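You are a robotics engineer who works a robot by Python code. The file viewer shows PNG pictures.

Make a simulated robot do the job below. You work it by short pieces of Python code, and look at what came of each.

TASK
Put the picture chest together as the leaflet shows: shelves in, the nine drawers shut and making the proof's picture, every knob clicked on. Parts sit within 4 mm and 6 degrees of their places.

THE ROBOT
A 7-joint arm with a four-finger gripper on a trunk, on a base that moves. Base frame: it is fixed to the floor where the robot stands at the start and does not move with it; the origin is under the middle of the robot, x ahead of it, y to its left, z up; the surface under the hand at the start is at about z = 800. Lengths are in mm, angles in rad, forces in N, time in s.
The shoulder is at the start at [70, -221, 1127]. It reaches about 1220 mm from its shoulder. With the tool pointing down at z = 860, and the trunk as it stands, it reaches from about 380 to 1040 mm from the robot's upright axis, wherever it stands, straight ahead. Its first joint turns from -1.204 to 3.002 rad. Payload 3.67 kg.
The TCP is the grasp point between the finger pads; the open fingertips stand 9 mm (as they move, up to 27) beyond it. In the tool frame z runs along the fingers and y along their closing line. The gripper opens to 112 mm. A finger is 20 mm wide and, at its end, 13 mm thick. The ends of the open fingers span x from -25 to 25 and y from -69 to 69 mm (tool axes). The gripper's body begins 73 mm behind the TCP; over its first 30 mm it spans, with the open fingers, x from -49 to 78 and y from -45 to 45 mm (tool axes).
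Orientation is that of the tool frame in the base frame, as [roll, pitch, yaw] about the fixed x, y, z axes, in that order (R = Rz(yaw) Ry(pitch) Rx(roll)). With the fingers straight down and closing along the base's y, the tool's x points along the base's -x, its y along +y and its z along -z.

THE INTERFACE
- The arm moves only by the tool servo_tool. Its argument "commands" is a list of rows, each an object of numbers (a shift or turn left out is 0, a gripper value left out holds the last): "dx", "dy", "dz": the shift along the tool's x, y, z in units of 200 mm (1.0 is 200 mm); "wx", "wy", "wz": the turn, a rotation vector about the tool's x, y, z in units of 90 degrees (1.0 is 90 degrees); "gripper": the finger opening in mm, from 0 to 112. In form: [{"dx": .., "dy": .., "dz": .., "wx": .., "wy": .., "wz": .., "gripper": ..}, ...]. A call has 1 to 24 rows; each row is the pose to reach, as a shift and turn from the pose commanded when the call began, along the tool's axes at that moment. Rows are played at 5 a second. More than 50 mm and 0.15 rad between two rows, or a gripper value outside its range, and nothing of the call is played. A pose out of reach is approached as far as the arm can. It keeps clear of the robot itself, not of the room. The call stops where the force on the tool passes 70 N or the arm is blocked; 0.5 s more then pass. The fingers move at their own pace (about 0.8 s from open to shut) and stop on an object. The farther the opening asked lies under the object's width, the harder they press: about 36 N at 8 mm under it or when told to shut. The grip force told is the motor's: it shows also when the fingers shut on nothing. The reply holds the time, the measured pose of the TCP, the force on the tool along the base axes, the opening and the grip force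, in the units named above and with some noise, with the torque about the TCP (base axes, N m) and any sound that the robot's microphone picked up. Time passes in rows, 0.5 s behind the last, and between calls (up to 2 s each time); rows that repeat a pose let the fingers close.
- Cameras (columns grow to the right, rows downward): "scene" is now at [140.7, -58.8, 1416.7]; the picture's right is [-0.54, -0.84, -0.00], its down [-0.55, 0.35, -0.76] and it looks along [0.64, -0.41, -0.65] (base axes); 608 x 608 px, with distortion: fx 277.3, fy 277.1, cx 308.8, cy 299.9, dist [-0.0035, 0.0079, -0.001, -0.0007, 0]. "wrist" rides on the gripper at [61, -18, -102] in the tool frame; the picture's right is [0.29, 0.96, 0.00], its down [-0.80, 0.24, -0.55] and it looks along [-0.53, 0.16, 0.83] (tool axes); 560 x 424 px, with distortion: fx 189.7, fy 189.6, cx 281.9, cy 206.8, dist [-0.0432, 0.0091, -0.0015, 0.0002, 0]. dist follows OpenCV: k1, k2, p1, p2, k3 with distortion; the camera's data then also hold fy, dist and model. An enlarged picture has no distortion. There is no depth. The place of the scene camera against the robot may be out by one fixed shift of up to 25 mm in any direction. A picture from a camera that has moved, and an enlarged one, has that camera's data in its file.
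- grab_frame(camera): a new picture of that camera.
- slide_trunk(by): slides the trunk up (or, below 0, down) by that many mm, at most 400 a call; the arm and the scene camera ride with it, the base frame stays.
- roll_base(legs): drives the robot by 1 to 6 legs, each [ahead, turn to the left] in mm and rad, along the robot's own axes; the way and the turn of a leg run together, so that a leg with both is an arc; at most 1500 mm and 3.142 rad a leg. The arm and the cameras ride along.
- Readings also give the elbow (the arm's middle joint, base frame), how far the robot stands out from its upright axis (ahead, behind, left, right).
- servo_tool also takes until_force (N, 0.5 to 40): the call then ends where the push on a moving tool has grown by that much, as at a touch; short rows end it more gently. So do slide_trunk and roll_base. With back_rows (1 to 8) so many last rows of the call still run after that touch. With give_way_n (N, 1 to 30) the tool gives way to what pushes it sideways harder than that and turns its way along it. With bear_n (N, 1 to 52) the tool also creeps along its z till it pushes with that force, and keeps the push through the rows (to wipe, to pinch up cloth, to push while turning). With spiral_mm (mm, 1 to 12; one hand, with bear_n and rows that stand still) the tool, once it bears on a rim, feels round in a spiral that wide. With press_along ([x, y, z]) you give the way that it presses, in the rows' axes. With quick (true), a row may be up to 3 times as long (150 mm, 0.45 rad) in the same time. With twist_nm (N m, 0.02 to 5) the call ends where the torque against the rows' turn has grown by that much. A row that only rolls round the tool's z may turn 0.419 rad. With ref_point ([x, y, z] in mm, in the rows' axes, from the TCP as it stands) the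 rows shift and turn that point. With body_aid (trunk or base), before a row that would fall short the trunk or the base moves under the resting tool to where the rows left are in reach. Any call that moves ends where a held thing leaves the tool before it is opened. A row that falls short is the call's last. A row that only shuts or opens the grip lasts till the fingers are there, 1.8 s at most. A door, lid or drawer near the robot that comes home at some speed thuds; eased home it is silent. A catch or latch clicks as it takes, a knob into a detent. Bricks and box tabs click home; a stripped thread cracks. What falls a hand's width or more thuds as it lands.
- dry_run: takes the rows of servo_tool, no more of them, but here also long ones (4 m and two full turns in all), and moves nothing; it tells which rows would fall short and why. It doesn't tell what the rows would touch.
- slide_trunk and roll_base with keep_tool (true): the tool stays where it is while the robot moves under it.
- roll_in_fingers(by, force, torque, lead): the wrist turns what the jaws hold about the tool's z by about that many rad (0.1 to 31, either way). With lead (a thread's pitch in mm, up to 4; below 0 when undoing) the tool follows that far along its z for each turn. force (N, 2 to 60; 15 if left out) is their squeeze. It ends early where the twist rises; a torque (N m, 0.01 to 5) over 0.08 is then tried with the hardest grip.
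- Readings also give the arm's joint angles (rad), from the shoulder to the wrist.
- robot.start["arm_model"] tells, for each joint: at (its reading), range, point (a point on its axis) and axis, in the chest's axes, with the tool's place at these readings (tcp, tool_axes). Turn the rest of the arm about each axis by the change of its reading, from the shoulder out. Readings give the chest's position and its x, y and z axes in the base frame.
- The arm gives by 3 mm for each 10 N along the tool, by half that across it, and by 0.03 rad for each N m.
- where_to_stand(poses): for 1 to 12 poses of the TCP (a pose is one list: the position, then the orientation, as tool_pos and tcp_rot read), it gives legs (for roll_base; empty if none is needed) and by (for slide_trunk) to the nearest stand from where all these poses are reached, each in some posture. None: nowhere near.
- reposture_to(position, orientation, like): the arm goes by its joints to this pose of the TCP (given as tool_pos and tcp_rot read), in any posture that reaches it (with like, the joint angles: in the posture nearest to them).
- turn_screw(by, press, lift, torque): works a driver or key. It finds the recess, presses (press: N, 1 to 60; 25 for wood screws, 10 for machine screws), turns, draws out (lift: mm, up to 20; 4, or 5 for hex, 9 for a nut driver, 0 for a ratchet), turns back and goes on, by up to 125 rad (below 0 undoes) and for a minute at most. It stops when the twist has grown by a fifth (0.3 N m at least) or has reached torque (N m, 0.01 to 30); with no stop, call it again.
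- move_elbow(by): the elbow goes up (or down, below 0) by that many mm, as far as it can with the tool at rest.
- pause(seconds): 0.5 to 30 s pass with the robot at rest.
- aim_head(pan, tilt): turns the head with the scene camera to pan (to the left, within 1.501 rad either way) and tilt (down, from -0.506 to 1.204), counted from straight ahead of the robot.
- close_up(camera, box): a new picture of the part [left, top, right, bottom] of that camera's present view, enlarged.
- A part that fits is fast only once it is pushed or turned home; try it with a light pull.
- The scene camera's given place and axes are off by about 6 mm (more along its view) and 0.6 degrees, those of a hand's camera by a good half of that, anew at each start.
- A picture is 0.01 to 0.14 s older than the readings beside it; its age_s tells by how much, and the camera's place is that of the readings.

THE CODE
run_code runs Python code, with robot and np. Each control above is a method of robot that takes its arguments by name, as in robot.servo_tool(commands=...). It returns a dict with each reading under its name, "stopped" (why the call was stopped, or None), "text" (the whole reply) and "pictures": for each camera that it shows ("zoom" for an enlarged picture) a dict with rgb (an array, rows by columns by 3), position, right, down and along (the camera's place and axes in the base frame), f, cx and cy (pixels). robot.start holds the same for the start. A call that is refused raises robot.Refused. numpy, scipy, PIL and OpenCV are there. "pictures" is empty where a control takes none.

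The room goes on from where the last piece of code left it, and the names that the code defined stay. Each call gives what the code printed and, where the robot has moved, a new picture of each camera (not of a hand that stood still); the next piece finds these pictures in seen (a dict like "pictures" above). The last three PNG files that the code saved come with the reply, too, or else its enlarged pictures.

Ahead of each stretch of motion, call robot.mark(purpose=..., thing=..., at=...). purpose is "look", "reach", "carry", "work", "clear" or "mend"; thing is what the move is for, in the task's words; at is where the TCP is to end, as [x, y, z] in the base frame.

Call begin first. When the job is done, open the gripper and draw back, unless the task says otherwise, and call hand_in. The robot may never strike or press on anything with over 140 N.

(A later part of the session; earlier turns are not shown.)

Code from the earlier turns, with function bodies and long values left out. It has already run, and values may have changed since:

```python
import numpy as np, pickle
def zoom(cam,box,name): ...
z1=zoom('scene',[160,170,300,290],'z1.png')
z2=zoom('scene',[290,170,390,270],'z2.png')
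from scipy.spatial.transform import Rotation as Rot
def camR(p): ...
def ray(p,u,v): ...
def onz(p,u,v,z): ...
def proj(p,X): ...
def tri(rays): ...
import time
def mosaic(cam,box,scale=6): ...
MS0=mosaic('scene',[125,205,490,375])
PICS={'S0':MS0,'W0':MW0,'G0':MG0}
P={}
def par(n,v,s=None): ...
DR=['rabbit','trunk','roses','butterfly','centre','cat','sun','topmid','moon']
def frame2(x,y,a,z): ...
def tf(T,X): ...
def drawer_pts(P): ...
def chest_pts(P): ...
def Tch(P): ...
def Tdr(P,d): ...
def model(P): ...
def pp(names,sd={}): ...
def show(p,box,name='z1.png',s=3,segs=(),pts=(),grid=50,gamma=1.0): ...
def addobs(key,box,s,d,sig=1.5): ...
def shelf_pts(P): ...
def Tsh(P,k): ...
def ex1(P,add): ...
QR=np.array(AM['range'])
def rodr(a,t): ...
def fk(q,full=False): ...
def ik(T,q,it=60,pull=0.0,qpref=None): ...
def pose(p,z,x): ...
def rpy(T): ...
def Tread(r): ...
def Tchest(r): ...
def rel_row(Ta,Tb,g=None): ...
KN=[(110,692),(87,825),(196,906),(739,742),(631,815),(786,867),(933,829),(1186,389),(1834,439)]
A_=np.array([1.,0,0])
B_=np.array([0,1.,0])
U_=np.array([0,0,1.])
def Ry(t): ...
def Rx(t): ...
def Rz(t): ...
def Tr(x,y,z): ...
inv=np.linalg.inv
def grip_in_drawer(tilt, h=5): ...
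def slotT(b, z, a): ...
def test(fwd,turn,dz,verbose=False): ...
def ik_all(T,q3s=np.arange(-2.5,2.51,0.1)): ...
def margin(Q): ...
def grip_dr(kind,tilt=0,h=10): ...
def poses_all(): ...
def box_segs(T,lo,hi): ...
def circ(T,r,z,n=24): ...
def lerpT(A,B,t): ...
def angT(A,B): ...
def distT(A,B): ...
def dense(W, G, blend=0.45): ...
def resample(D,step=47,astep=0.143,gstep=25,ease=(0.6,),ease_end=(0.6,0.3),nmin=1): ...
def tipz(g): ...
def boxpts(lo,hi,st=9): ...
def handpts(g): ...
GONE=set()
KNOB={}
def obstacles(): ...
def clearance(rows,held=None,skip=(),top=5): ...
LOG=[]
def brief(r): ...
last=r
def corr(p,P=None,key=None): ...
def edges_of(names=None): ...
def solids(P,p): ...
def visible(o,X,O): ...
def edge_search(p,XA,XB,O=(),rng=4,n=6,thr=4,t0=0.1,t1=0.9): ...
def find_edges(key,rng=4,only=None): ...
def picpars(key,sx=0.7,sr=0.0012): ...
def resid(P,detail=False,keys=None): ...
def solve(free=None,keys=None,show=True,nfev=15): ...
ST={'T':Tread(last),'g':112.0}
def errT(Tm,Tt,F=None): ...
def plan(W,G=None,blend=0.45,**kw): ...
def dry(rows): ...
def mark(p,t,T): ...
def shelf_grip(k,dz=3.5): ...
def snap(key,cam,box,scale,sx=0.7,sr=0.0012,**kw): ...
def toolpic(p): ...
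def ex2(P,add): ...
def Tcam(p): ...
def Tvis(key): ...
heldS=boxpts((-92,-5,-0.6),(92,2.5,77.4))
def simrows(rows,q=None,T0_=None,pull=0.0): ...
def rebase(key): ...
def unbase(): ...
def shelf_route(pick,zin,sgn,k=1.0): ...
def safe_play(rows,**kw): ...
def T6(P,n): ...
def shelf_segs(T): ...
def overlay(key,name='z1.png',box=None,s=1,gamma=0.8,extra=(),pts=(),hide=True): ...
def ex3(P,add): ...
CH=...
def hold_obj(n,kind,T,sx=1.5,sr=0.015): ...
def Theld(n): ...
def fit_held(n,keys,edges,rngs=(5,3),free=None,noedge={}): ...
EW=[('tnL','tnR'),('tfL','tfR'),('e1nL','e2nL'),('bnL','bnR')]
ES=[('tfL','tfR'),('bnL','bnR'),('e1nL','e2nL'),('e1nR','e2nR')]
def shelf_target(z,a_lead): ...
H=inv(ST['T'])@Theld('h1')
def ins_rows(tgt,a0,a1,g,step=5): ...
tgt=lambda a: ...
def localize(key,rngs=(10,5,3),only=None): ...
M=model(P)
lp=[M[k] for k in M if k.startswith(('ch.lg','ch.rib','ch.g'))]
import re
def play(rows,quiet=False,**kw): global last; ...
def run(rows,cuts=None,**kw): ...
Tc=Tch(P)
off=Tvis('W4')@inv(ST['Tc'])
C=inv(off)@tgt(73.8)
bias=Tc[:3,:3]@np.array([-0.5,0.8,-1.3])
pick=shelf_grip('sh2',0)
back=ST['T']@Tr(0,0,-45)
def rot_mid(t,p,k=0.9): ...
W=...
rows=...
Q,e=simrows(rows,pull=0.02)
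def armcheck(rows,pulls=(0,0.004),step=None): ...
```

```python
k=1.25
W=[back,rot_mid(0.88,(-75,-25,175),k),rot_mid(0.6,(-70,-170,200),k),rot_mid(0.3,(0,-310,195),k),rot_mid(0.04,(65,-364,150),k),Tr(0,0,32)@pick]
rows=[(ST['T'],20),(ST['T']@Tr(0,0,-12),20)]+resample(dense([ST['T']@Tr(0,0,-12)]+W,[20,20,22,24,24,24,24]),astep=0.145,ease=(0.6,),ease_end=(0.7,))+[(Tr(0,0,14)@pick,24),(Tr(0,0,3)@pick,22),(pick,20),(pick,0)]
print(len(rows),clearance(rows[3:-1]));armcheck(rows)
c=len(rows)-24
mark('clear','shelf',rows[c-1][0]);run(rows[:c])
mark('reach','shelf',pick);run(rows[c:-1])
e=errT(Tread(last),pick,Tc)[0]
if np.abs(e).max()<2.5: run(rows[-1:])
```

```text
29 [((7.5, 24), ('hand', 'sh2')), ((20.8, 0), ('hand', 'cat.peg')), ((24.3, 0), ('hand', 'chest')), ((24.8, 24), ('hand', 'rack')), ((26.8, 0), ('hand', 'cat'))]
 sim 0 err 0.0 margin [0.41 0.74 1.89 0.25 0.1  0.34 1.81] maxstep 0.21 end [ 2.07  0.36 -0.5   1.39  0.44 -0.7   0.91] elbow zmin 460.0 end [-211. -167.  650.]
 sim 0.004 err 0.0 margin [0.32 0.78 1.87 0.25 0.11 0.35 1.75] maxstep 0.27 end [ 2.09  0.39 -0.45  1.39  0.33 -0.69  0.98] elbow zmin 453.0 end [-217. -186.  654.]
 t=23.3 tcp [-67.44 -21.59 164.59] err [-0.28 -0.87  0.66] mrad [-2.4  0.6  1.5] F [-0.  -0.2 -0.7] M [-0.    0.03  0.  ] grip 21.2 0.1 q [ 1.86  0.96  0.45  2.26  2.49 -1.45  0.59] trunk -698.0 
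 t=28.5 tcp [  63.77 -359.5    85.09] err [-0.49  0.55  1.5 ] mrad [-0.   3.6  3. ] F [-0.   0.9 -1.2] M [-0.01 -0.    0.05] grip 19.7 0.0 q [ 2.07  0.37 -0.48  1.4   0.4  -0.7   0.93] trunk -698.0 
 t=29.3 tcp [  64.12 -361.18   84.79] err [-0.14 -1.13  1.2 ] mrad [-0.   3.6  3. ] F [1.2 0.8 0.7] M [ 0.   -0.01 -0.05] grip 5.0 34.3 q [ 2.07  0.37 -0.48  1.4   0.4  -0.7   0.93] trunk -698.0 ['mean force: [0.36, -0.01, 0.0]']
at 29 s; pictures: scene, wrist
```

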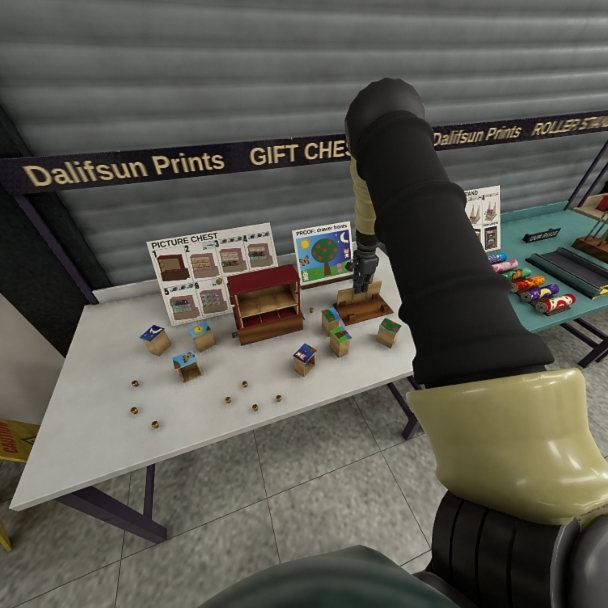

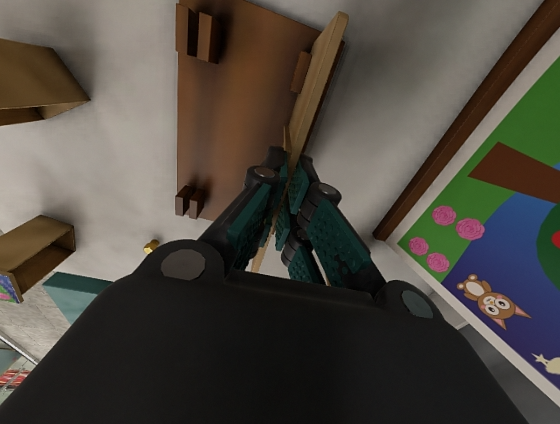

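```python
pk=ST['T'];zin=P['g2'];k=1.1
W=[Tr(0,0,58)@pk,rot_mid(0.1,(45,-352,195),k),rot_mid(0.33,(-35,-310,230),k),rot_mid(0.62,(-122,-185,232),k),rot_mid(0.9,(-130,-28,zin+14),k),Tc@pose([-94,0,zin+0.5],A_,-B_)]
rows=[(Tr(0,0,12)@pk,0)]+resample(dense([Tr(0,0,12)@pk]+W,[0]*7),astep=0.14,ease=(0.5,0.8))
cl=clearance(rows[2:],heldS,skip=('sh2',));print(len(rows),cl);armcheck(rows)
if cl[0][0][0]>9:
    mark('carry','shelf',rows[-1][0]);run(rows,[max(4,len(rows)-24)]);GONE.add('sh2')
```

```text
27 [((12.6, 24), ('held', 'chest')), ((37.2, 0), ('held', 'rack')), ((42.5, 11), ('held', 'trunk.peg')), ((45.2, 10), ('held', 'trunk')), ((56.3, 9), ('held', 'topmid'))]
 sim 0 err 48.0 margin [0.   0.   2.02 0.11 0.24 1.03 1.8 ] maxstep 0.31 end [ 2.97  2.57 -0.22  2.36  2.47 -0.83 -0.52] elbow zmin 11.0 end [-663. -351.   11.]
 sim 0.004 err 0.0 margin [0.14 0.75 1.83 0.11 0.17 0.28 1.82] maxstep 0.33 end [ 1.66  0.94  0.74  2.33  2.7  -1.72  0.57] elbow zmin 453.0 end [-275. -395.  453.]
 t=30.6 tcp [  51.14 -355.83  175.49] err [-0.77 -0.97  0.34] mrad [1.4 4.1 6.2] F [ 0.8  1.3 -0.6] M [-0.01 -0.   -0.03] grip 5.0 34.1 q [ 2.23  0.39 -0.53  1.43  0.45 -0.87  0.99] trunk -698.0 
 t=35.8 tcp [-95.47   0.64 181.59] err [-1.47  0.64  0.97] mrad [-6.   2.2 -1.2] F [-1.3 -0.2 -0.9] M [ 0.02 -0.02 -0.03] grip 5.0 33.7 q [ 1.71  0.91  0.68  2.33  2.72 -1.75  0.61] trunk -698.0
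at 36 s; pictures: scene, wrist
```

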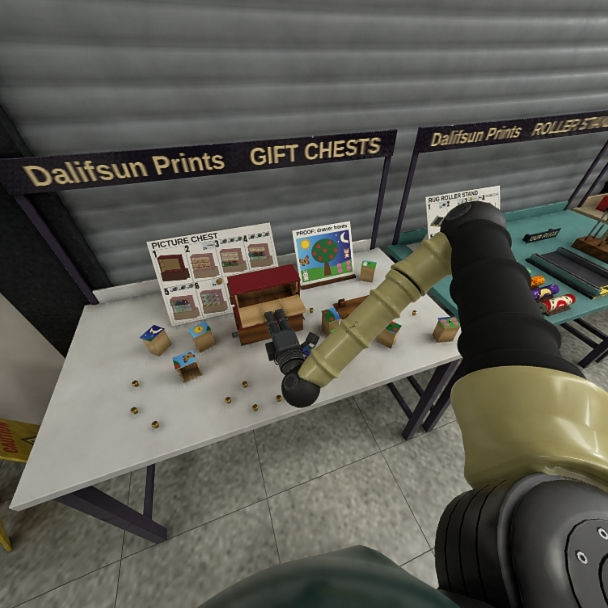

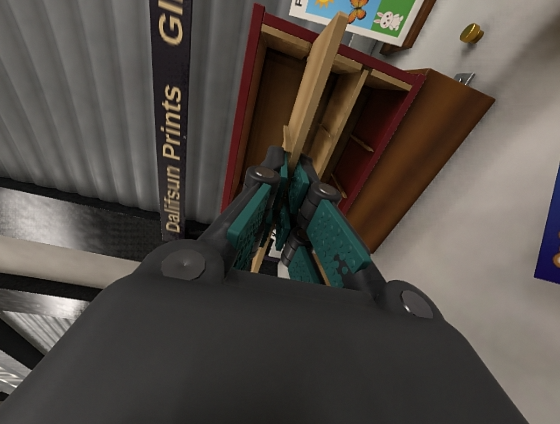

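```python
Tc=Tch(P);Th=Tread(last)@H
INCH=[(Tc,(-3.2,-92,P['g1']-3),(74,92,P['g1']+4.5))]
occ=[(Th,(-7,-95,-81),(5,95,3))]+INCH
snap('W6','wrist',[215,0,500,240],4.5,occ=occ);snap('S6','scene',[210,255,325,355],6,occ=occ)
localize('W6',only=('ch','cat'));localize('S6',(5,3),only=('ch',))
sd=solve()
hold_obj('h2','shelf',Tvis('W6')@H)
sd=fit_held('h2',['W6','S6'],{'W6':EW,'S6':ES},rngs=(7,4,3))
pp(CH+[n for n in P if n.startswith(('h2','W6'))],sd)
Tc=Tch(P);print('shelf in chest',tf(inv(Tc),Theld('h2')[:3,3]),errT(Theld('h2'),shelf_target(P['g2'],-18),Tc),'vis-cmd',errT(Tvis('W6'),ST['T'],Tc))
overlay('W6','z1.png',s=1,extra=shelf_segs(Theld('h2')),gamma=0.7);overlay('S6','z2.png',box=(50,150,650,530),s=2.2,extra=shelf_segs(Theld('h2')))
```

```text
cam in tool [  61.08  -17.51 -101.37] [-53.14  15.87  83.22] [28.83 95.75  0.16] fk [  61.58  -16.88 -101.51]
W6 n 47 med 0.53 p90 1.96 [np.float64(-0.32), np.float64(-0.32), np.float64(0.21)] [np.float64(1.26), np.float64(0.26), np.float64(-0.08)]
S6 n 59 med 0.04 p90 0.43 [np.float64(0.19), np.float64(0.04), np.float64(-0.1)] [np.float64(0.03), np.float64(-0.17), np.float64(0.15)]
rms 0.452 2291
rms 0.454 2352
rms 0.452 2351
rms 0.45 2351
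zt=799.6(0.51); ch_x=817.5(0.54); ch_y=-381.3(0.36); ch_a=-0.324(0.0012); la=-4.953(0.4); lb=74.7(0.4); lo=93.0(0.14); li=88.8(0.15); li2=88.9(0.18); g1=132.8(0.35); g2=180.0(0.36); gm=4.984(0.097); gh=3.041(0.11); flz=87.7(0.29); ph=79.4(0.28); cz=232.2(0.41); ct=8.338(0.11); fla=-4.048(0.33); ca=-4.857(0.37); rs=30.0(0.18); rh=2.488(0.36); ribf=-1.869(0.62); W6_x0=-0.3721(0.4); W6_r0=0.001276(0.00088); W6_x1=-0.2459(0.4); W6_r1=0.00047(0.00098); W6_x2=-0.1265(0.38); W6_r2=-0.000316(0.0011); h2_x0=-0.2949(0.41); h2_r0=0.0001279(0.004); h2_x1=-0.05934(0.46); h2_r1=-0.003648(0.0022); h2_x2=-1.29(0.57); h2_r2=-0.002172(0.0025)
shelf in chest [-93.79   0.39 181.  ] (array([1.7 , 0.39, 1.04]), array([-5.04,  2.73,  0.52])) vis-cmd (array([-1.01,  0.54,  0.06]), array([-4.54,  1.53, -1.13]))
at 36 s; pictures: z1.png, z2.png
```

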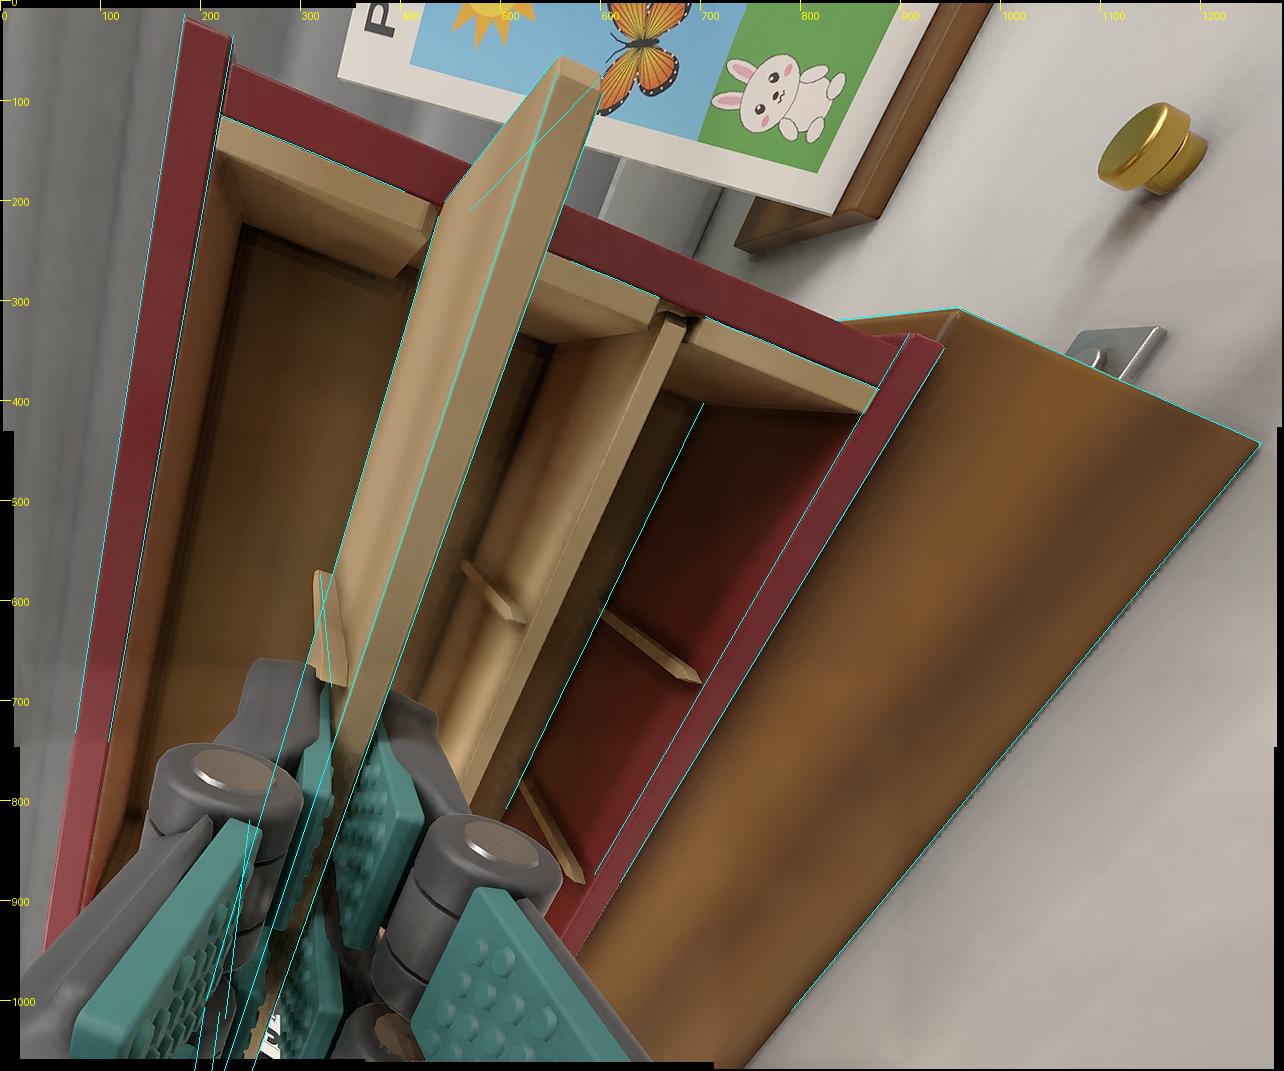

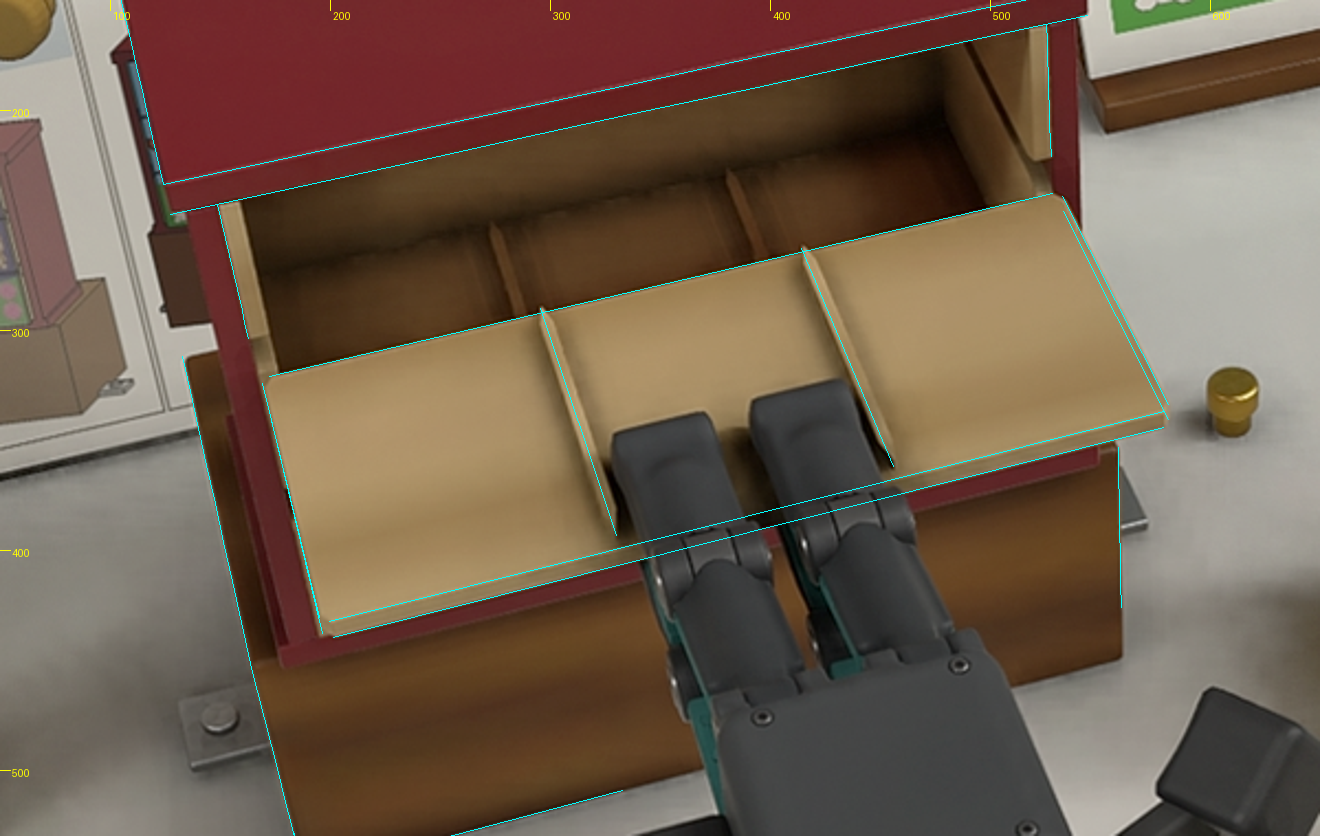

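```python
rebase('W6');H=inv(ST['T'])@Theld('h2')
tgt=lambda a:shelf_target(P['g2']-0.5,a)@inv(H)
rows=ins_rows(tgt,-13,P['lb']+3,0,5)
armcheck(rows,(0.004,))
mark('work','shelf',rows[-1][0]);r=safe_play(rows,until_force=10)
print('shelf lead by reading',tf(inv(Tch(P)),(Tread(r)@H)[:3,3])+[P['sdp'],0,0])
snap('W7','wrist',[260,0,480,190],4.5,occ=[(Tread(last)@H,(-7,-95,-81),(5,95,3))]+INCH)
localize('W7',only=('ch',))
print(tf(inv(Tch(P)),(Tvis('W7')@H)[:3,3])+[P['sdp'],0,0],errT(Tvis('W7'),ST['T'],Tc))
overlay('W7',extra=shelf_segs(Tvis('W7')@H),gamma=0.6,s=1)
```

```text
sim 0.004 err 0.0 margin [1.27 1.32 1.68 0.19 0.13 0.27 2.39] maxstep 0.01 end [ 1.61  0.96  0.88  2.15  2.73 -1.53  0.55] elbow zmin 442.0 end [-279. -399.  442.]
 t=40.2 tcp [ -4.29   0.96 180.62] err [-3.3   0.82  1.16] mrad [ 2.5  3.4 -0.5] F [-8.7 -0.5 -2.2] M [-0.03  0.05  0.02] grip 5.0 34.4 q [ 1.7   0.92  0.78  2.16  2.77 -1.55  0.61] trunk -698.0 
shelf lead by reading [ 74.37   0.82 180.61]
cam in tool [  61.94  -18.16 -103.42] [-53.04  15.92  83.27] [28.7  95.79 -0.03] fk [  61.79  -20.21 -102.89]
W7 n 7 med 0.03 p90 0.21 [np.float64(0.47), np.float64(0.56), np.float64(0.02)] [np.float64(0.06), np.float64(-0.09), np.float64(0.23)]
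[ 73.38   0.8  180.46] (array([-4.3 ,  0.8 ,  1.01]), array([ 4.36,  3.29, -1.46]))
at 40 s; pictures: scene, wrist, z1.png
```

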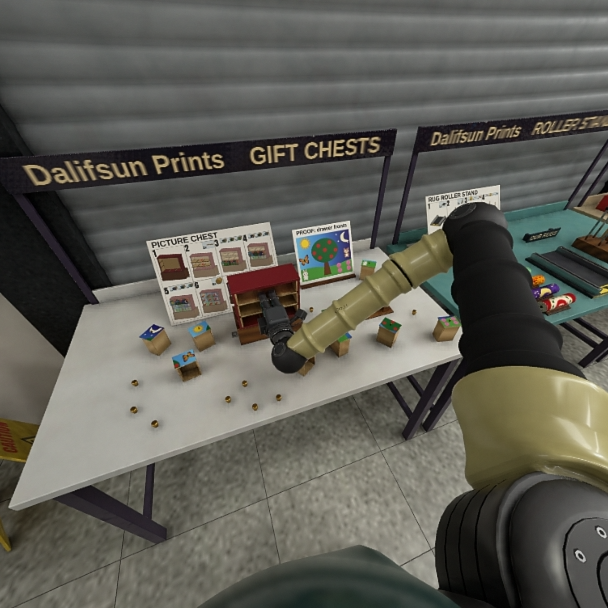

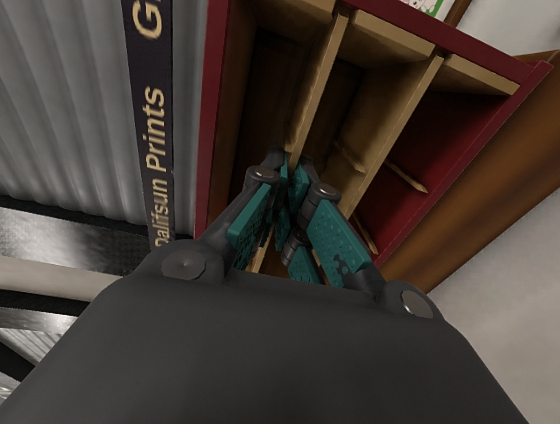

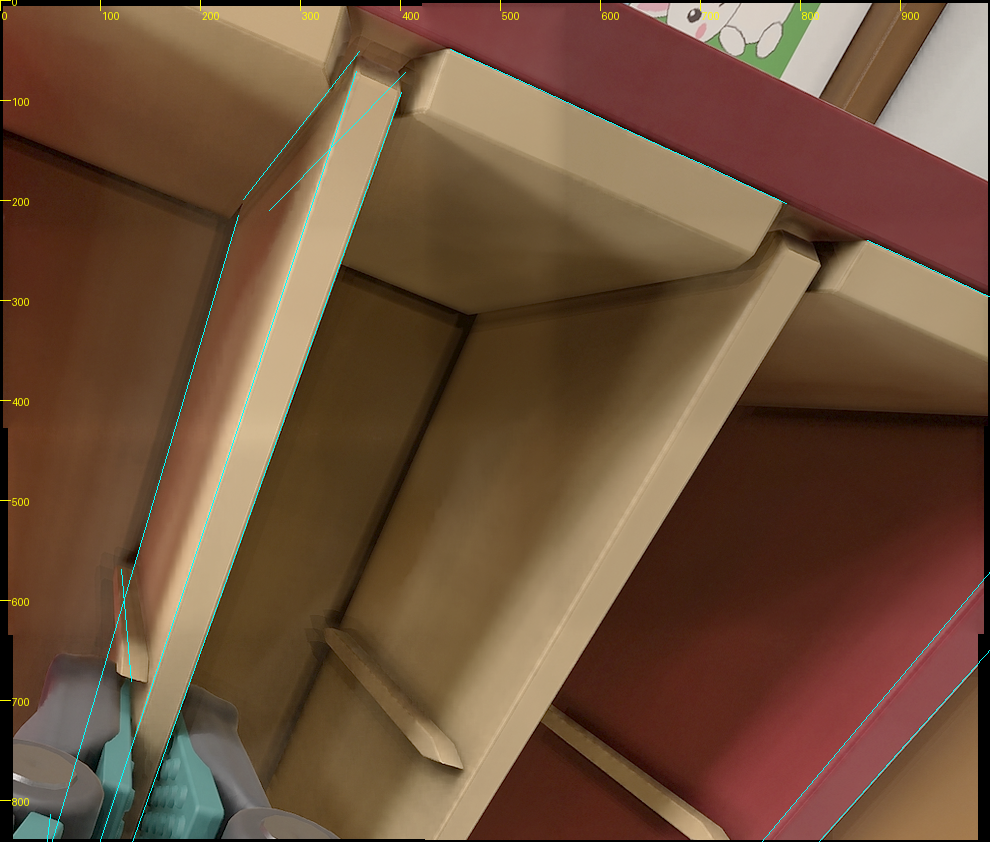

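```python
def onplane(p,u,v,T,axis,val):
    o,d=ray(p,u,v);Ti=inv(T);o=tf(Ti,o);d=Ti[:3,:3]@d;return o+d*(val-o[axis])/d[axis]
Tc=Tch(P);cz2=corr({**z2,'cam':'scene'},P,'S0');cz1=corr({**z1,'cam':'scene'},P,'S0')
br=onplane(cz2,489,437,Tc,2,10);bl=onplane(cz2,146,482,Tc,2,10);print('proof',bl,br,onplane(cz2,111,124,Tc,1,bl[1]),onplane(cz2,477,90,Tc,1,br[1]),onplane(cz2,495,459,Tc,2,0))
bl=onplane(cz1,104,507,Tc,2,0);tl=onplane(cz1,19,127,Tc,1,bl[1]);print('leaflet',bl,tl,onplane(cz1,547,83,Tc,2,tl[2]))
show(PICS['W4'],(1130,0,1290,130),'z1.png',6,grid=20);show(PICS['W6'],(1080,85,1230,210),'z2.png',6,grid=20);show(PICS['W2'],(190,360,280,430),'z3.png',8,grid=20)
```

```text
proof [ 226.12 -177.05   10.  ] [ 225.57 -426.25   10.  ] [ 323.56 -177.05  215.  ] [ 321.09 -426.25  216.16] [ 212.21 -426.56    0.  ]
leaflet [172.89 329.11   0.  ] [320.28 329.11 264.34] [320.5  -91.71 264.34]
at 40 s; pictures: z1.png, z2.png, z3.png
```

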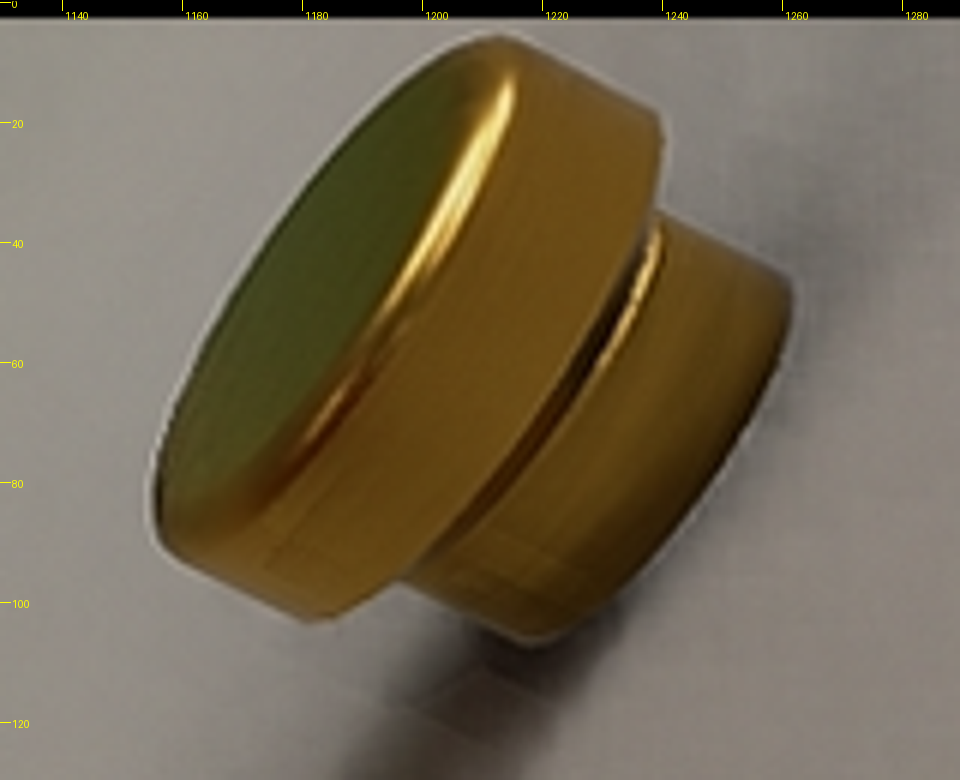

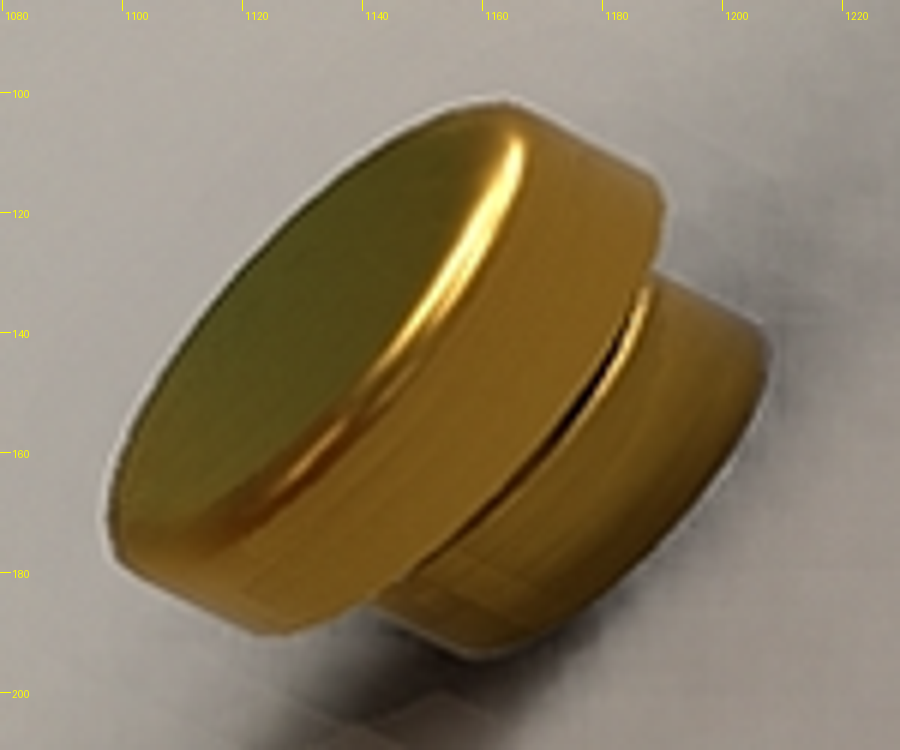

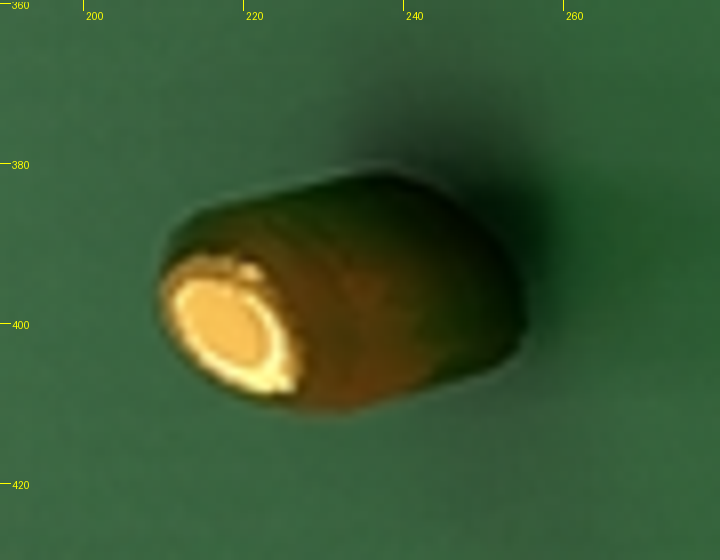

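```python
for i,uv in enumerate(KN): KNOB[f'k{i}']=onz(corr(MS0,P,'S0'),*uv,P['zt']+17)
INSIDE={}
def obstacles():
    Tc=Tch(P);O={'table':(Tc,(-285,-660,-40),(430,660,0)),'chest':(Tc,(-5,-104,0),(82,104,233)),'plinth':(Tc,(0,-130,0),(116,130,80)),
     'proof':(Tc@Tr(220,0,0)@Ry(0.44),(-3,-428,0),(60,-175,245)),'pstand':(Tc,(210,-428,0),(240,-175,16)),'leaflet':(Tc@Tr(172,0,0)@Ry(0.5),(0,-95,0),(60,331,305)),'rack':(Tc,(-45,-465,0),(100,-260,32)),
     'banner':(Tc,(400,-700,0),(500,700,900))}
    for d in DR: O[d]=(Tdr(P,d),(-30,-23,-80),(30,23,0));O[d+'.peg']=(Tdr(P,d),(-3,-3,0),(3,3,9))
    for k,x in KNOB.items(): O[k]=(Tr(x[0],x[1],P['zt']),(-8,-8,0),(8,8,18))
    O={k:v for k,v in O.items() if k.split('.')[0] not in GONE}
    if INSIDE: O['fronts']=(Tc,(-28 if any(k.startswith('k') for k in GONE) else -18,-90,85),(0,90,226))
    return O
from functools import lru_cache
@lru_cache(None)
def handpts_c(g): return handpts(g)
def clear2(rows,held=None,skip=(),O=None):
    # per-row least clearance and what it is to
    O=O or obstacles();names=[k for k in O if k not in skip];Ti=np.array([inv(O[k][0]) for k in names]);lo=np.array([O[k][1] for k in names],float);hi=np.array([O[k][2] for k in names],float);out=[]
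    for T,g in rows:
        X=handpts_c(int(round(g)));X=tf(T,X if held is None else np.vstack([X,held]));c=T[:3,3]-90*T[:3,2]
        cl=np.einsum('kij,j->ki',Ti[:,:3,:3],c)+Ti[:,:3,3];near=np.linalg.norm(np.maximum(np.maximum(lo-cl,cl-hi),0),axis=1)<240;best=(60,'')
        for j in np.where(near)[0]:
            Y=X@Ti[j,:3,:3].T+Ti[j,:3,3];q=np.maximum(lo[j]-Y,Y-hi[j]);m=q.max(1);s=m<best[0]
            if s.any():
                d=(np.linalg.norm(np.maximum(q[s],0),axis=1)+np.minimum(m[s],0)).min()
                if d<best[0]: best=(round(float(d),1),names[j])
        out.append(best)
    return out
def rotpath(R0,R1,A,wrap):
    z0,z1=R0[:,2],R1[:,2];w=np.cross(z0,z1);s=np.linalg.norm(w);ang=np.arctan2(s,z0@z1);w=w/s if s>1e-6 else R0[:,0]
    D=(rodr(w,ang)@R0).T@R1;rho=np.arctan2(D[1,0],D[0,0])
    if wrap: rho-=2*np.pi*np.sign(rho)
    n=np.cross(w,rodr(w,ang/2)@z0)
    if n[2]<0: n=-n
    return (lambda t:rodr(n,A*np.sin(np.pi*t))@rodr(w,ang*t)@R0@rodr([0,0,1],rho*t)),rho
def route(Ta,Tb,la,lb,x,wrap,g0,g1,**kw):
    # la/lb: straight lead-out and lead-in (world vectors); x: mid offsets (a,b,z twice), swing, timing
    Rc=Tch(P)[:3,:3];p0=Ta[:3,3]+la;p1=Tb[:3,3]+lb
    c1=p0+la/np.linalg.norm(la)*x[8];c2=p1+lb/np.linalg.norm(lb)*x[9]
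    m1=p0+(p1-p0)/3+Rc@x[0:3];m2=p0+2*(p1-p0)/3+Rc@x[3:6];C=np.array([p0,c1,m1,m2,c2,p1])
    f,rho=rotpath(Ta[:3,:3],Tb[:3,:3],x[6],wrap);from math import comb
    D=[(Tr(*(la*u))@Ta,g0) for u in (0,0.5)]
    for u in np.linspace(0,1,61):
        T=np.eye(4);T[:3,3]=sum(comb(5,i)*u**i*(1-u)**(5-i)*C[i] for i in range(6))
        v=u**np.exp(x[7]);t=0.45*v+0.55*v*v*(3-2*v);T[:3,:3]=f(t);D.append((T,g0+(g1-g0)*min(1,max(0,(u-0.05)*2))))
    D+=[(Tr(*(lb*u))@Tb,g1) for u in (0.5,0)]
    kw.setdefault('astep',0.146);return resample(D,**kw)
def simfast(rows,q,T0_,pull=0.004):
    q=np.array(q,float);Tb=inv(Tchest(last));out=[];emax=0;prev=T0_;mid=QR.mean(1);hr=(QR[:,1]-QR[:,0])/2
    for T,g in rows:
        for t in (0.34,0.67,1):
            Tt=Tb@lerpT(prev,T,t)
            for it in range(2):
                F,ps,ax=fk(q,True);E=Tt[:3,:3]@F[:3,:3].T
                e=np.r_[(Tt[:3,3]-F[:3,3])/300,0.5*(E[2,1]-E[1,2]),0.5*(E[0,2]-E[2,0]),0.5*(E[1,0]-E[0,1])]
                J=np.r_[np.cross(ax,F[:3,3]-ps).T/300,ax.T];Ji=J.T@np.linalg.inv(J@J.T+1e-4*np.eye(6))
                q=q+Ji@e+(pull*2.3)*(np.eye(7)-Ji@J)@(-((q-mid)/hr)**5)
        prev=T;out.append(q.copy());emax=max(emax,np.linalg.norm(e)*300)
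    return np.array(out),emax
LIM=np.array([0.2,0.15,0.3,0.08,0.1,0.15,0.3])
def cost_route(rows,q,Ta,held,skip,need,O,sim=True,pulls=(0.004,),detail=False):
    cl=clear2(rows,held,skip,O);d=np.array([c[0] for c in cl]);n=len(rows)
    nd=np.minimum(need,np.minimum(d[0]+3*np.arange(n)+0,d[-1]+3*np.arange(n)[::-1]))
    Ts_=[Ta]+[T for T,g in rows];path=sum(distT(a,b) for a,b in zip(Ts_,Ts_[1:]));rot=sum(angT(a,b) for a,b in zip(Ts_,Ts_[1:]))
    c=n*0.5+path/90+rot*2+np.maximum(nd-d,0).sum()*1.0;info={}
    if sim:
        for pull in pulls:
            Q,e=simfast(rows,q,Ta,pull);dq=np.abs(np.diff(np.vstack([q,Q]),axis=0));mg=np.minimum(Q-QR[:,0],QR[:,1]-Q)
            c+=(np.maximum(LIM-mg,0).sum()*25+np.maximum(dq-0.2,0).sum()*25+dq.sum()*0.35+max(0,e-3))/len(pulls)
        info=dict(q=Q[-1],marg=mg.min(0),dq=dq.max().round(2),travel=dq.sum().round(1))
    return (c,dict(n=n,path=round(path),rot=round(rot,2),cl=min(cl),**info)) if detail else c
def best_route(Ta,Tb,la,lb,g0,g1,q,held=None,skip=(),need=16,wraps=(0,1),iters=60,seed=0,verbose=True,As=(-0.7,-0.35,0,0.35,0.7),x0=None,**kw):
    rg=np.random.default_rng(seed);O=obstacles();cand=[]
    for wrap in wraps:
        rho=rotpath(Ta[:3,:3],Tb[:3,:3],0,wrap)[1]
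        if abs(rho)>5: continue
        for A in As:
            x=np.array([-30,0,70,-30,0,70,A,0,50,30.]) if x0 is None else np.array(x0,float)
            x[6]=A;rows=route(Ta,Tb,la,lb,x,wrap,g0,g1,**kw)
            cand.append((cost_route(rows,q,Ta,held,skip,-99,O),wrap,x))
    _,wrap,x=min(cand,key=lambda c:c[0]);pl=(0.002,0.007)
    f=lambda x:cost_route(route(Ta,Tb,la,lb,x,wrap,g0,g1,**kw),q,Ta,held,skip,need,O,pulls=pl)
    c=f(x);sg=np.array([35,35,35,35,35,35,0.15,0.15,20,15])
    for i in range(iters):
        y=x+sg*rg.normal(size=10)*(rg.random(10)<0.45)*(1.2-0.8*i/iters);y[8:]=np.maximum(y[8:],12);y[7]=np.clip(y[7],-0.4,0.6)
        rows=route(Ta,Tb,la,lb,y,wrap,g0,g1,**kw)
        if cost_route(rows,q,Ta,held,skip,need,O,sim=False)>c: continue
        cy=f(y)
        if cy<c: c,x=cy,y
    rows=route(Ta,Tb,la,lb,x,wrap,g0,g1,**kw);c,info=cost_route(rows,q,Ta,held,skip,need,O,detail=True)
    if verbose: print(f'   cost {c:.1f} wrap {wrap} A {x[6]:.2f}',info)
    return rows,c,info
def grip_dr(kind,tilt=0,over=9):
    x={'up':[0,1,0],'down':[0,-1,0],'right':[1,0,0],'left':[-1,0,0]}[kind]
    z=np.array([0,-np.sin(tilt),-np.cos(tilt)]);g=58.6 if kind in('up','down') else 45.6
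    return pose(-z*(tipz(g)-over-17*np.tan(abs(tilt))),z,x)
def slot(d,a,dz=0):
    i=DR.index(d);floor=[P['flz'],P['g1']+2,P['g2']+2][i//3]
    return Tch(P)@slotT(60*(1-i%3),floor-P['bv0']+dz,a)
def heldD(G): return tf(inv(G),np.r_[boxpts((-28,-20.3,-78),(28,17.5,-3)),boxpts((-29.5,-23,-4),(29.5,23,0))])
unbase();Tc=Tch(P);t0=time.time()
Ta=ST['T']@Tr(0,0,-3);q=np.array(last['joint angles']);aw=Tc[:3,0]
for kind in ('up','right','left','down'):
    G=grip_dr(kind);pick=Tdr(P,'rabbit')@G;pre=slot('rabbit',-95,1.5)@G;go=76 if kind in('up','down') else 64
    print(kind);rows,c,info=best_route(Ta,pick,-aw*30,U_*25,20,go,q,skip=('rabbit','rabbit.peg'),iters=25)
    rows,c,info=best_route(pick,pre,U_*20,-aw*8,go-17,go-17,info['q'],heldD(G),skip=('rabbit','rabbit.peg'),iters=25)
print(time.time()-t0)
```

```text
up
   cost 141.4 wrap 0 A 0.70 {'n': 18, 'path': 613, 'rot': 2.12, 'cl': (-21.5, 'chest'), 'q': array([1.79, 0.78, 0.3 , 0.67, 2.64, 1.12, 0.39]), 'marg': array([ 0.45,  1.14,  1.79,  0.23, -0.09,  0.41,  2.4 ]), 'dq': np.float64(0.32), 'travel': np.float64(9.1)}
   cost 138.4 wrap 0 A 0.42 {'n': 18, 'path': 682, 'rot': 2.05, 'cl': (-7.4, 'chest'), 'q': array([ 1.81,  0.32,  0.32,  2.24,  3.13, -1.99, -0.39]), 'marg': array([ 0.28,  0.71,  2.25,  0.1 , -0.28,  0.01,  2.33]), 'dq': np.float64(0.41), 'travel': np.float64(12.3)}
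right
   cost 177.0 wrap 0 A 0.75 {'n': 21, 'path': 630, 'rot': 2.5, 'cl': (-28.5, 'chest'), 'q': array([1.8 , 0.76, 0.24, 0.68, 2.7 , 1.11, 1.94]), 'marg': array([ 0.64,  1.13,  1.78,  0.21, -0.05,  0.41,  1.06]), 'dq': np.float64(0.28), 'travel': np.float64(9.4)}
   cost 136.4 wrap 0 A 0.47 {'n': 19, 'path': 678, 'rot': 2.11, 'cl': (-6.2, 'chest'), 'q': array([ 1.79,  0.37,  0.35,  2.24,  3.09, -1.99,  1.13]), 'marg': array([ 0.3 ,  0.75,  2.21,  0.1 , -0.23,  0.01,  0.86]), 'dq': np.float64(0.34), 'travel': np.float64(11.5)}
left
   cost 118.0 wrap 0 A 0.75 {'n': 22, 'path': 622, 'rot': 2.82, 'cl': (-4.3, 'chest'), 'q': array([ 1.76,  0.83,  0.47,  0.68,  2.47,  1.15, -1.13]), 'marg': array([ 0.23,  1.12,  1.79,  0.21, -0.08,  0.41,  1.87]), 'dq': np.float64(0.26), 'travel': np.float64(11.4)}
   cost 49.0 wrap 0 A -0.70 {'n': 19, 'path': 695, 'rot': 2.09, 'cl': (11.7, 'chest'), 'q': array([ 1.89, -0.21, -0.01,  2.24,  0.44,  1.86,  1.78]), 'marg': array([0.48, 0.19, 2.12, 0.19, 0.45, 0.14, 1.22]), 'dq': np.float64(0.32), 'travel': np.float64(12.0)}
down
   cost 64.7 wrap 1 A 0.68 {'n': 31, 'path': 644, 'rot': 4.0, 'cl': (-1.5, 'chest'), 'q': array([ 1.72,  0.87,  0.67,  0.67,  2.29,  1.19, -2.66]), 'marg': array([0.08, 1.12, 1.79, 0.17, 0.05, 0.41, 0.35]), 'dq': np.float64(0.17), 'travel': np.float64(14.0)}
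   cost 40.5 wrap 0 A -0.28 {'n': 18, 'path': 696, 'rot': 1.71, 'cl': (-0.5, 'k6'), 'q': array([ 1.75,  0.46,  0.43,  2.24, -0.15,  1.98, -0.56]), 'marg': array([0.42, 0.86, 1.91, 0.09, 0.62, 0.02, 0.39]), 'dq': np.float64(0.29), 'travel': np.float64(11.0)}
40.99608325958252
at 40 s; pictures: none, as the robot has not moved
```

```python
import os;print(os.cpu_count())
from math import comb
US=np.linspace(0,1,41);BZ=np.array([[comb(5,i)*u**i*(1-u)**(5-i) for i in range(6)] for u in US])
def rotfam(Ta,Tb,q,mode,A):
    if mode[0]=='c': return rotpath(Ta[:3,:3],Tb[:3,:3],A,mode[1])[0]
    q1=mode[1];Rb=Tchest(last)[:3,:3];R0=Rb@fk(q)[:3,:3];R1=Rb@fk(q1)[:3,:3]
    e0=Rot.from_matrix(R0.T@Ta[:3,:3]).as_rotvec();e1=Rot.from_matrix(R1.T@Tb[:3,:3]).as_rotvec();n=Tch(P)[:3,:3]@np.array([0.707,0,0.707])
    return lambda t:rodr(n,A*np.sin(np.pi*t))@Rb@fk(q+(q1-q)*t)[:3,:3]@Rot.from_rotvec(e0*(1-t)+e1*t).as_matrix()
def fastres(Pp,Rr,Gg,step=47,astep=0.146,ease=(0.6,),ease_end=(0.6,0.3)):
    R=Rot.from_matrix(Rr);dR=(R[:-1].inv()*R[1:]).as_rotvec()
    ds=np.maximum(np.maximum(np.linalg.norm(np.diff(Pp,axis=0),axis=1)/step,np.linalg.norm(dR,axis=1)/astep),1e-6);s=np.r_[0,np.cumsum(ds)]
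    v=np.r_[ease,np.ones(max(0,int(np.ceil(s[-1]-sum(ease)-sum(ease_end))))),ease_end];x=np.cumsum(v)/v.sum()*s[-1]
    i=np.minimum(np.searchsorted(s,x,side='right')-1,len(ds)-1);t=np.minimum(1,(x-s[i])/ds[i]);Ro=(R[i]*Rot.from_rotvec(dR[i]*t[:,None])).as_matrix();out=[]
    for k in range(len(x)):
        T=np.eye(4);T[:3,:3]=Ro[k];T[:3,3]=Pp[i[k]]*(1-t[k])+Pp[i[k]+1]*t[k];out.append((T,Gg[i[k]]*(1-t[k])+Gg[i[k]+1]*t[k]))
    return out
def route(Ta,Tb,la,lb,x,mode,q,g0,g1,**kw):
    Rc=Tch(P)[:3,:3];p0=Ta[:3,3]+la;p1=Tb[:3,3]+lb
    C=np.array([p0,p0+la/np.linalg.norm(la)*x[8],p0+(p1-p0)/3+Rc@x[0:3],p0+2*(p1-p0)/3+Rc@x[3:6],p1+lb/np.linalg.norm(lb)*x[9],p1])
    f=rotfam(Ta,Tb,q,mode,x[6]);v=US**np.exp(x[7]);t=0.45*v+0.55*v*v*(3-2*v)
    Pp=np.vstack([Ta[:3,3],BZ@C,Tb[:3,3]]);Rr=np.array([Ta[:3,:3]]+[f(u) for u in t]+[Tb[:3,:3]]);Gg=np.r_[g0,g0+(g1-g0)*np.clip((US-0.08)*2,0,1),g1]
    return fastres(Pp,Rr,Gg,**kw)
def best_route(Ta,Tb,la,lb,g0,g1,q,held=None,skip=(),need=16,iters=120,seed=0,verbose=True,x0=None,keep=3,endcost=None,**kw):
    rg=np.random.default_rng(seed);O=obstacles();q=np.array(q,float);modes=[]
    for wrap in (0,1):
        if abs(rotpath(Ta[:3,:3],Tb[:3,:3],0,wrap)[1])<5: modes+=[(('c',wrap),A) for A in (-0.7,-0.3,0,0.3,0.7,1.05)]
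    Q=ik_all(inv(Tchest(last))@Tb,np.arange(-1.4,1.5,0.35))
    if len(Q):
        Q=Q[(np.minimum(Q-QR[:,0],QR[:,1]-Q)>LIM*0.5).all(1)];Q=Q[np.argsort(np.abs(Q-q).sum(1))[:9]]
        modes+=[(('j',q1),0) for q1 in Q]
    x00=np.array([-90,0,70,-90,0,70,0,0,60,50.]) if x0 is None else np.array(x0,float);pl=(0.002,0.007);cand=[]
    def full(rows):
        c,info=cost_route(rows,q,Ta,held,skip,need,O,pulls=pl,detail=True);return c+(endcost(info['q']) if endcost else 0)
    for mode,A in modes:
        x=x00.copy();x[6]=A;rows=route(Ta,Tb,la,lb,x,mode,q,g0,g1,**kw)
        c,info=cost_route(rows,q,Ta,held,skip,-99,{'table':O['table']},detail=True);cand.append([c+(endcost(info['q']) if endcost else 0),mode,x])
    cand=sorted(cand,key=lambda c:c[0])[:keep];sg=np.array([40,40,40,40,40,40,0.12,0.12,25,20])
    def improve(cd,n,scale):
        c,mode,x=cd;c=full(route(Ta,Tb,la,lb,x,mode,q,g0,g1,**kw));d=None
        for i in range(n):
            if d is None: d=sg*rg.normal(size=10)*(rg.random(10)<0.4)*scale*(1-0.6*i/n)
            y=x+d;y[8:]=np.maximum(y[8:],12);y[7]=np.clip(y[7],-0.45,0.6);rows=route(Ta,Tb,la,lb,y,mode,q,g0,g1,**kw)
            cy=1e9 if cost_route(rows,q,Ta,held,skip,need,O,sim=False)>c-2 else full(rows)
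            if cy<c-1e-6: c,x=cy,y
            else: d=None
        return [c,mode,x]
    cand=sorted([improve(c,iters//3,1.2) for c in cand],key=lambda c:c[0]);c,mode,x=improve(cand[0],iters,0.8)
    rows=route(Ta,Tb,la,lb,x,mode,q,g0,g1,**kw);_,info=cost_route(rows,q,Ta,held,skip,need,O,detail=True);info['x']=x;info['mode']=mode
    if verbose: print(f"   cost {c:.1f} {mode[0]} A {x[6]:.2f} n {info['n']} path {info['path']} rot {info['rot']} cl {info['cl']} q {info['q']} marg {info['marg']} dq {info['dq']} trav {info['travel']}")
    return rows,c,info
t0=time.time()
for kind in ('up','left','right'):
    G=grip_dr(kind);pick=Tdr(P,'rabbit')@G;pre=slot('rabbit',-95,1.5)@G;go=76 if kind in('up','down') else 64
    print(kind);rows,c,info=best_route(Ta,pick,-aw*30,U_*25,20,go,q,skip=('rabbit','rabbit.peg'),iters=45,keep=2)
    rows,c,info=best_route(pick,pre,U_*20,-aw*8,go-17,go-17,info['q'],heldD(G),skip=('rabbit','rabbit.peg'),iters=45,keep=2)
print(time.time()-t0)
```

```text
2
up
   cost 54.4 j A 0.20 n 53 path 651 rot 7.34 cl (-0.7, 'chest') q [ 1.67  0.42 -0.83  0.68 -2.29  1.19 -0.04] marg [0.42 0.82 1.74 0.29 0.12 0.41 1.99] dq 0.19 trav 17.0
   cost 41.5 j A 0.37 n 38 path 797 rot 4.94 cl (12.0, 'chest') q [ 1.39  0.82  0.92  2.24 -0.51  1.81  2.09] marg [0.75 0.65 1.65 0.21 0.58 0.17 0.91] dq 0.21 trav 10.4
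left
   cost 29.6 j A -0.05 n 24 path 647 rot 3.09 cl (-0.9, 'chest') q [ 1.78  0.56 -0.36  0.68  0.27 -1.1   1.7 ] marg [0.71 0.96 1.79 0.27 0.12 0.37 1.3 ] dq 0.21 trav 10.2
   cost 30.3 j A 0.02 n 20 path 711 rot 1.69 cl (12.0, 'chest') q [ 1.89 -0.24 -0.02  2.24  0.47  1.85  1.82] marg [0.43 0.16 2.09 0.08 2.35 0.16 1.16] dq 0.26 trav 8.5
right
   cost 39.3 j A -0.13 n 37 path 662 rot 4.9 cl (-1.2, 'chest') q [ 1.81  0.72  0.11  0.68 -0.3  -1.1  -1.25] marg [0.88 1.12 1.79 0.27 0.12 0.41 1.76] dq 0.16 trav 10.5
   cost 33.5 c A 0.05 n 19 path 715 rot 1.72 cl (12.0, 'chest') q [ 1.89 -0.23 -0.01  2.24  0.45  1.86 -1.34] marg [0.35 0.17 2.18 0.06 2.3  0.15 1.66] dq 0.27 trav 10.4
114.24885725975037
at 40 s; pictures: none, as the robot has not moved
```

```python
d='rabbit';G=grip_dr('left');pick=Tdr(P,d)@G
rows,c,info=best_route(Ta,pick,-aw*32,U_*28,20,64,q,iters=120,keep=2,ease_end=(0.6,0.35,0.15))
rows=[(Ta,20)]+rows;cl=clear2(rows);print(cl);armcheck(rows,(0.002,0.004,0.008))
print([tf(inv(Tc),T[:3,3]).round() for T,g in rows[:8]])
```

```text
cost 32.8 j A -0.12 n 25 path 686 rot 3.05 cl (-1.3, 'chest') q [ 1.75  0.5  -0.55  0.68  0.51 -1.12  1.62] marg [0.6  0.89 1.79 0.27 0.12 0.31 1.38] dq 0.18 trav 10.1
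[(-28.8, 'chest'), (-1.3, 'chest'), (24.4, 'chest'), (30.8, 'cat'), (21.6, 'cat'), (12.2, 'cat'), (13.8, 'cat.peg'), (25.8, 'cat'), (17.4, 'chest'), (17.7, 'chest'), (28.8, 'chest'), (41.4, 'chest'), (54.8, 'topmid'), (60, ''), (60, ''), (60, ''), (60, ''), (60, ''), (60, ''), (60, ''), (48.1, 'rabbit.peg'), (41.6, 'rabbit.peg'), (34.7, 'rabbit'), (18.4, 'rabbit'), (9.0, 'rabbit'), (9.0, 'rabbit')]
 sim 0.002 err 0.0 margin [0.61 0.89 1.78 0.27 0.1  0.31 1.39] maxstep 0.18 end [ 1.74  0.49 -0.57  0.68  0.54 -1.13  1.61] elbow zmin 444.0 end [-189. -228.  494.]
 sim 0.004 err 0.0 margin [0.59 0.9  1.78 0.27 0.1  0.32 1.37] maxstep 0.18 end [ 1.75  0.51 -0.52  0.68  0.48 -1.12  1.63] elbow zmin 440.0 end [-191. -234.  497.]
 sim 0.008 err 0.0 margin [0.56 0.94 1.77 0.27 0.1  0.33 1.33] maxstep 0.21 end [ 1.77  0.54 -0.42  0.68  0.35 -1.1   1.67] elbow zmin 433.0 end [-197. -248.  502.]
[array([ -3.,  -0., 180.]), array([-31.,  -0., 180.]), array([-60.,   2., 178.]), array([-80.,  -2., 176.]), array([-91., -13., 176.]), array([-93., -29., 176.]), array([-90., -48., 177.]), array([-84., -70., 178.])]
at 40 s; pictures: none, as the robot has not moved
```

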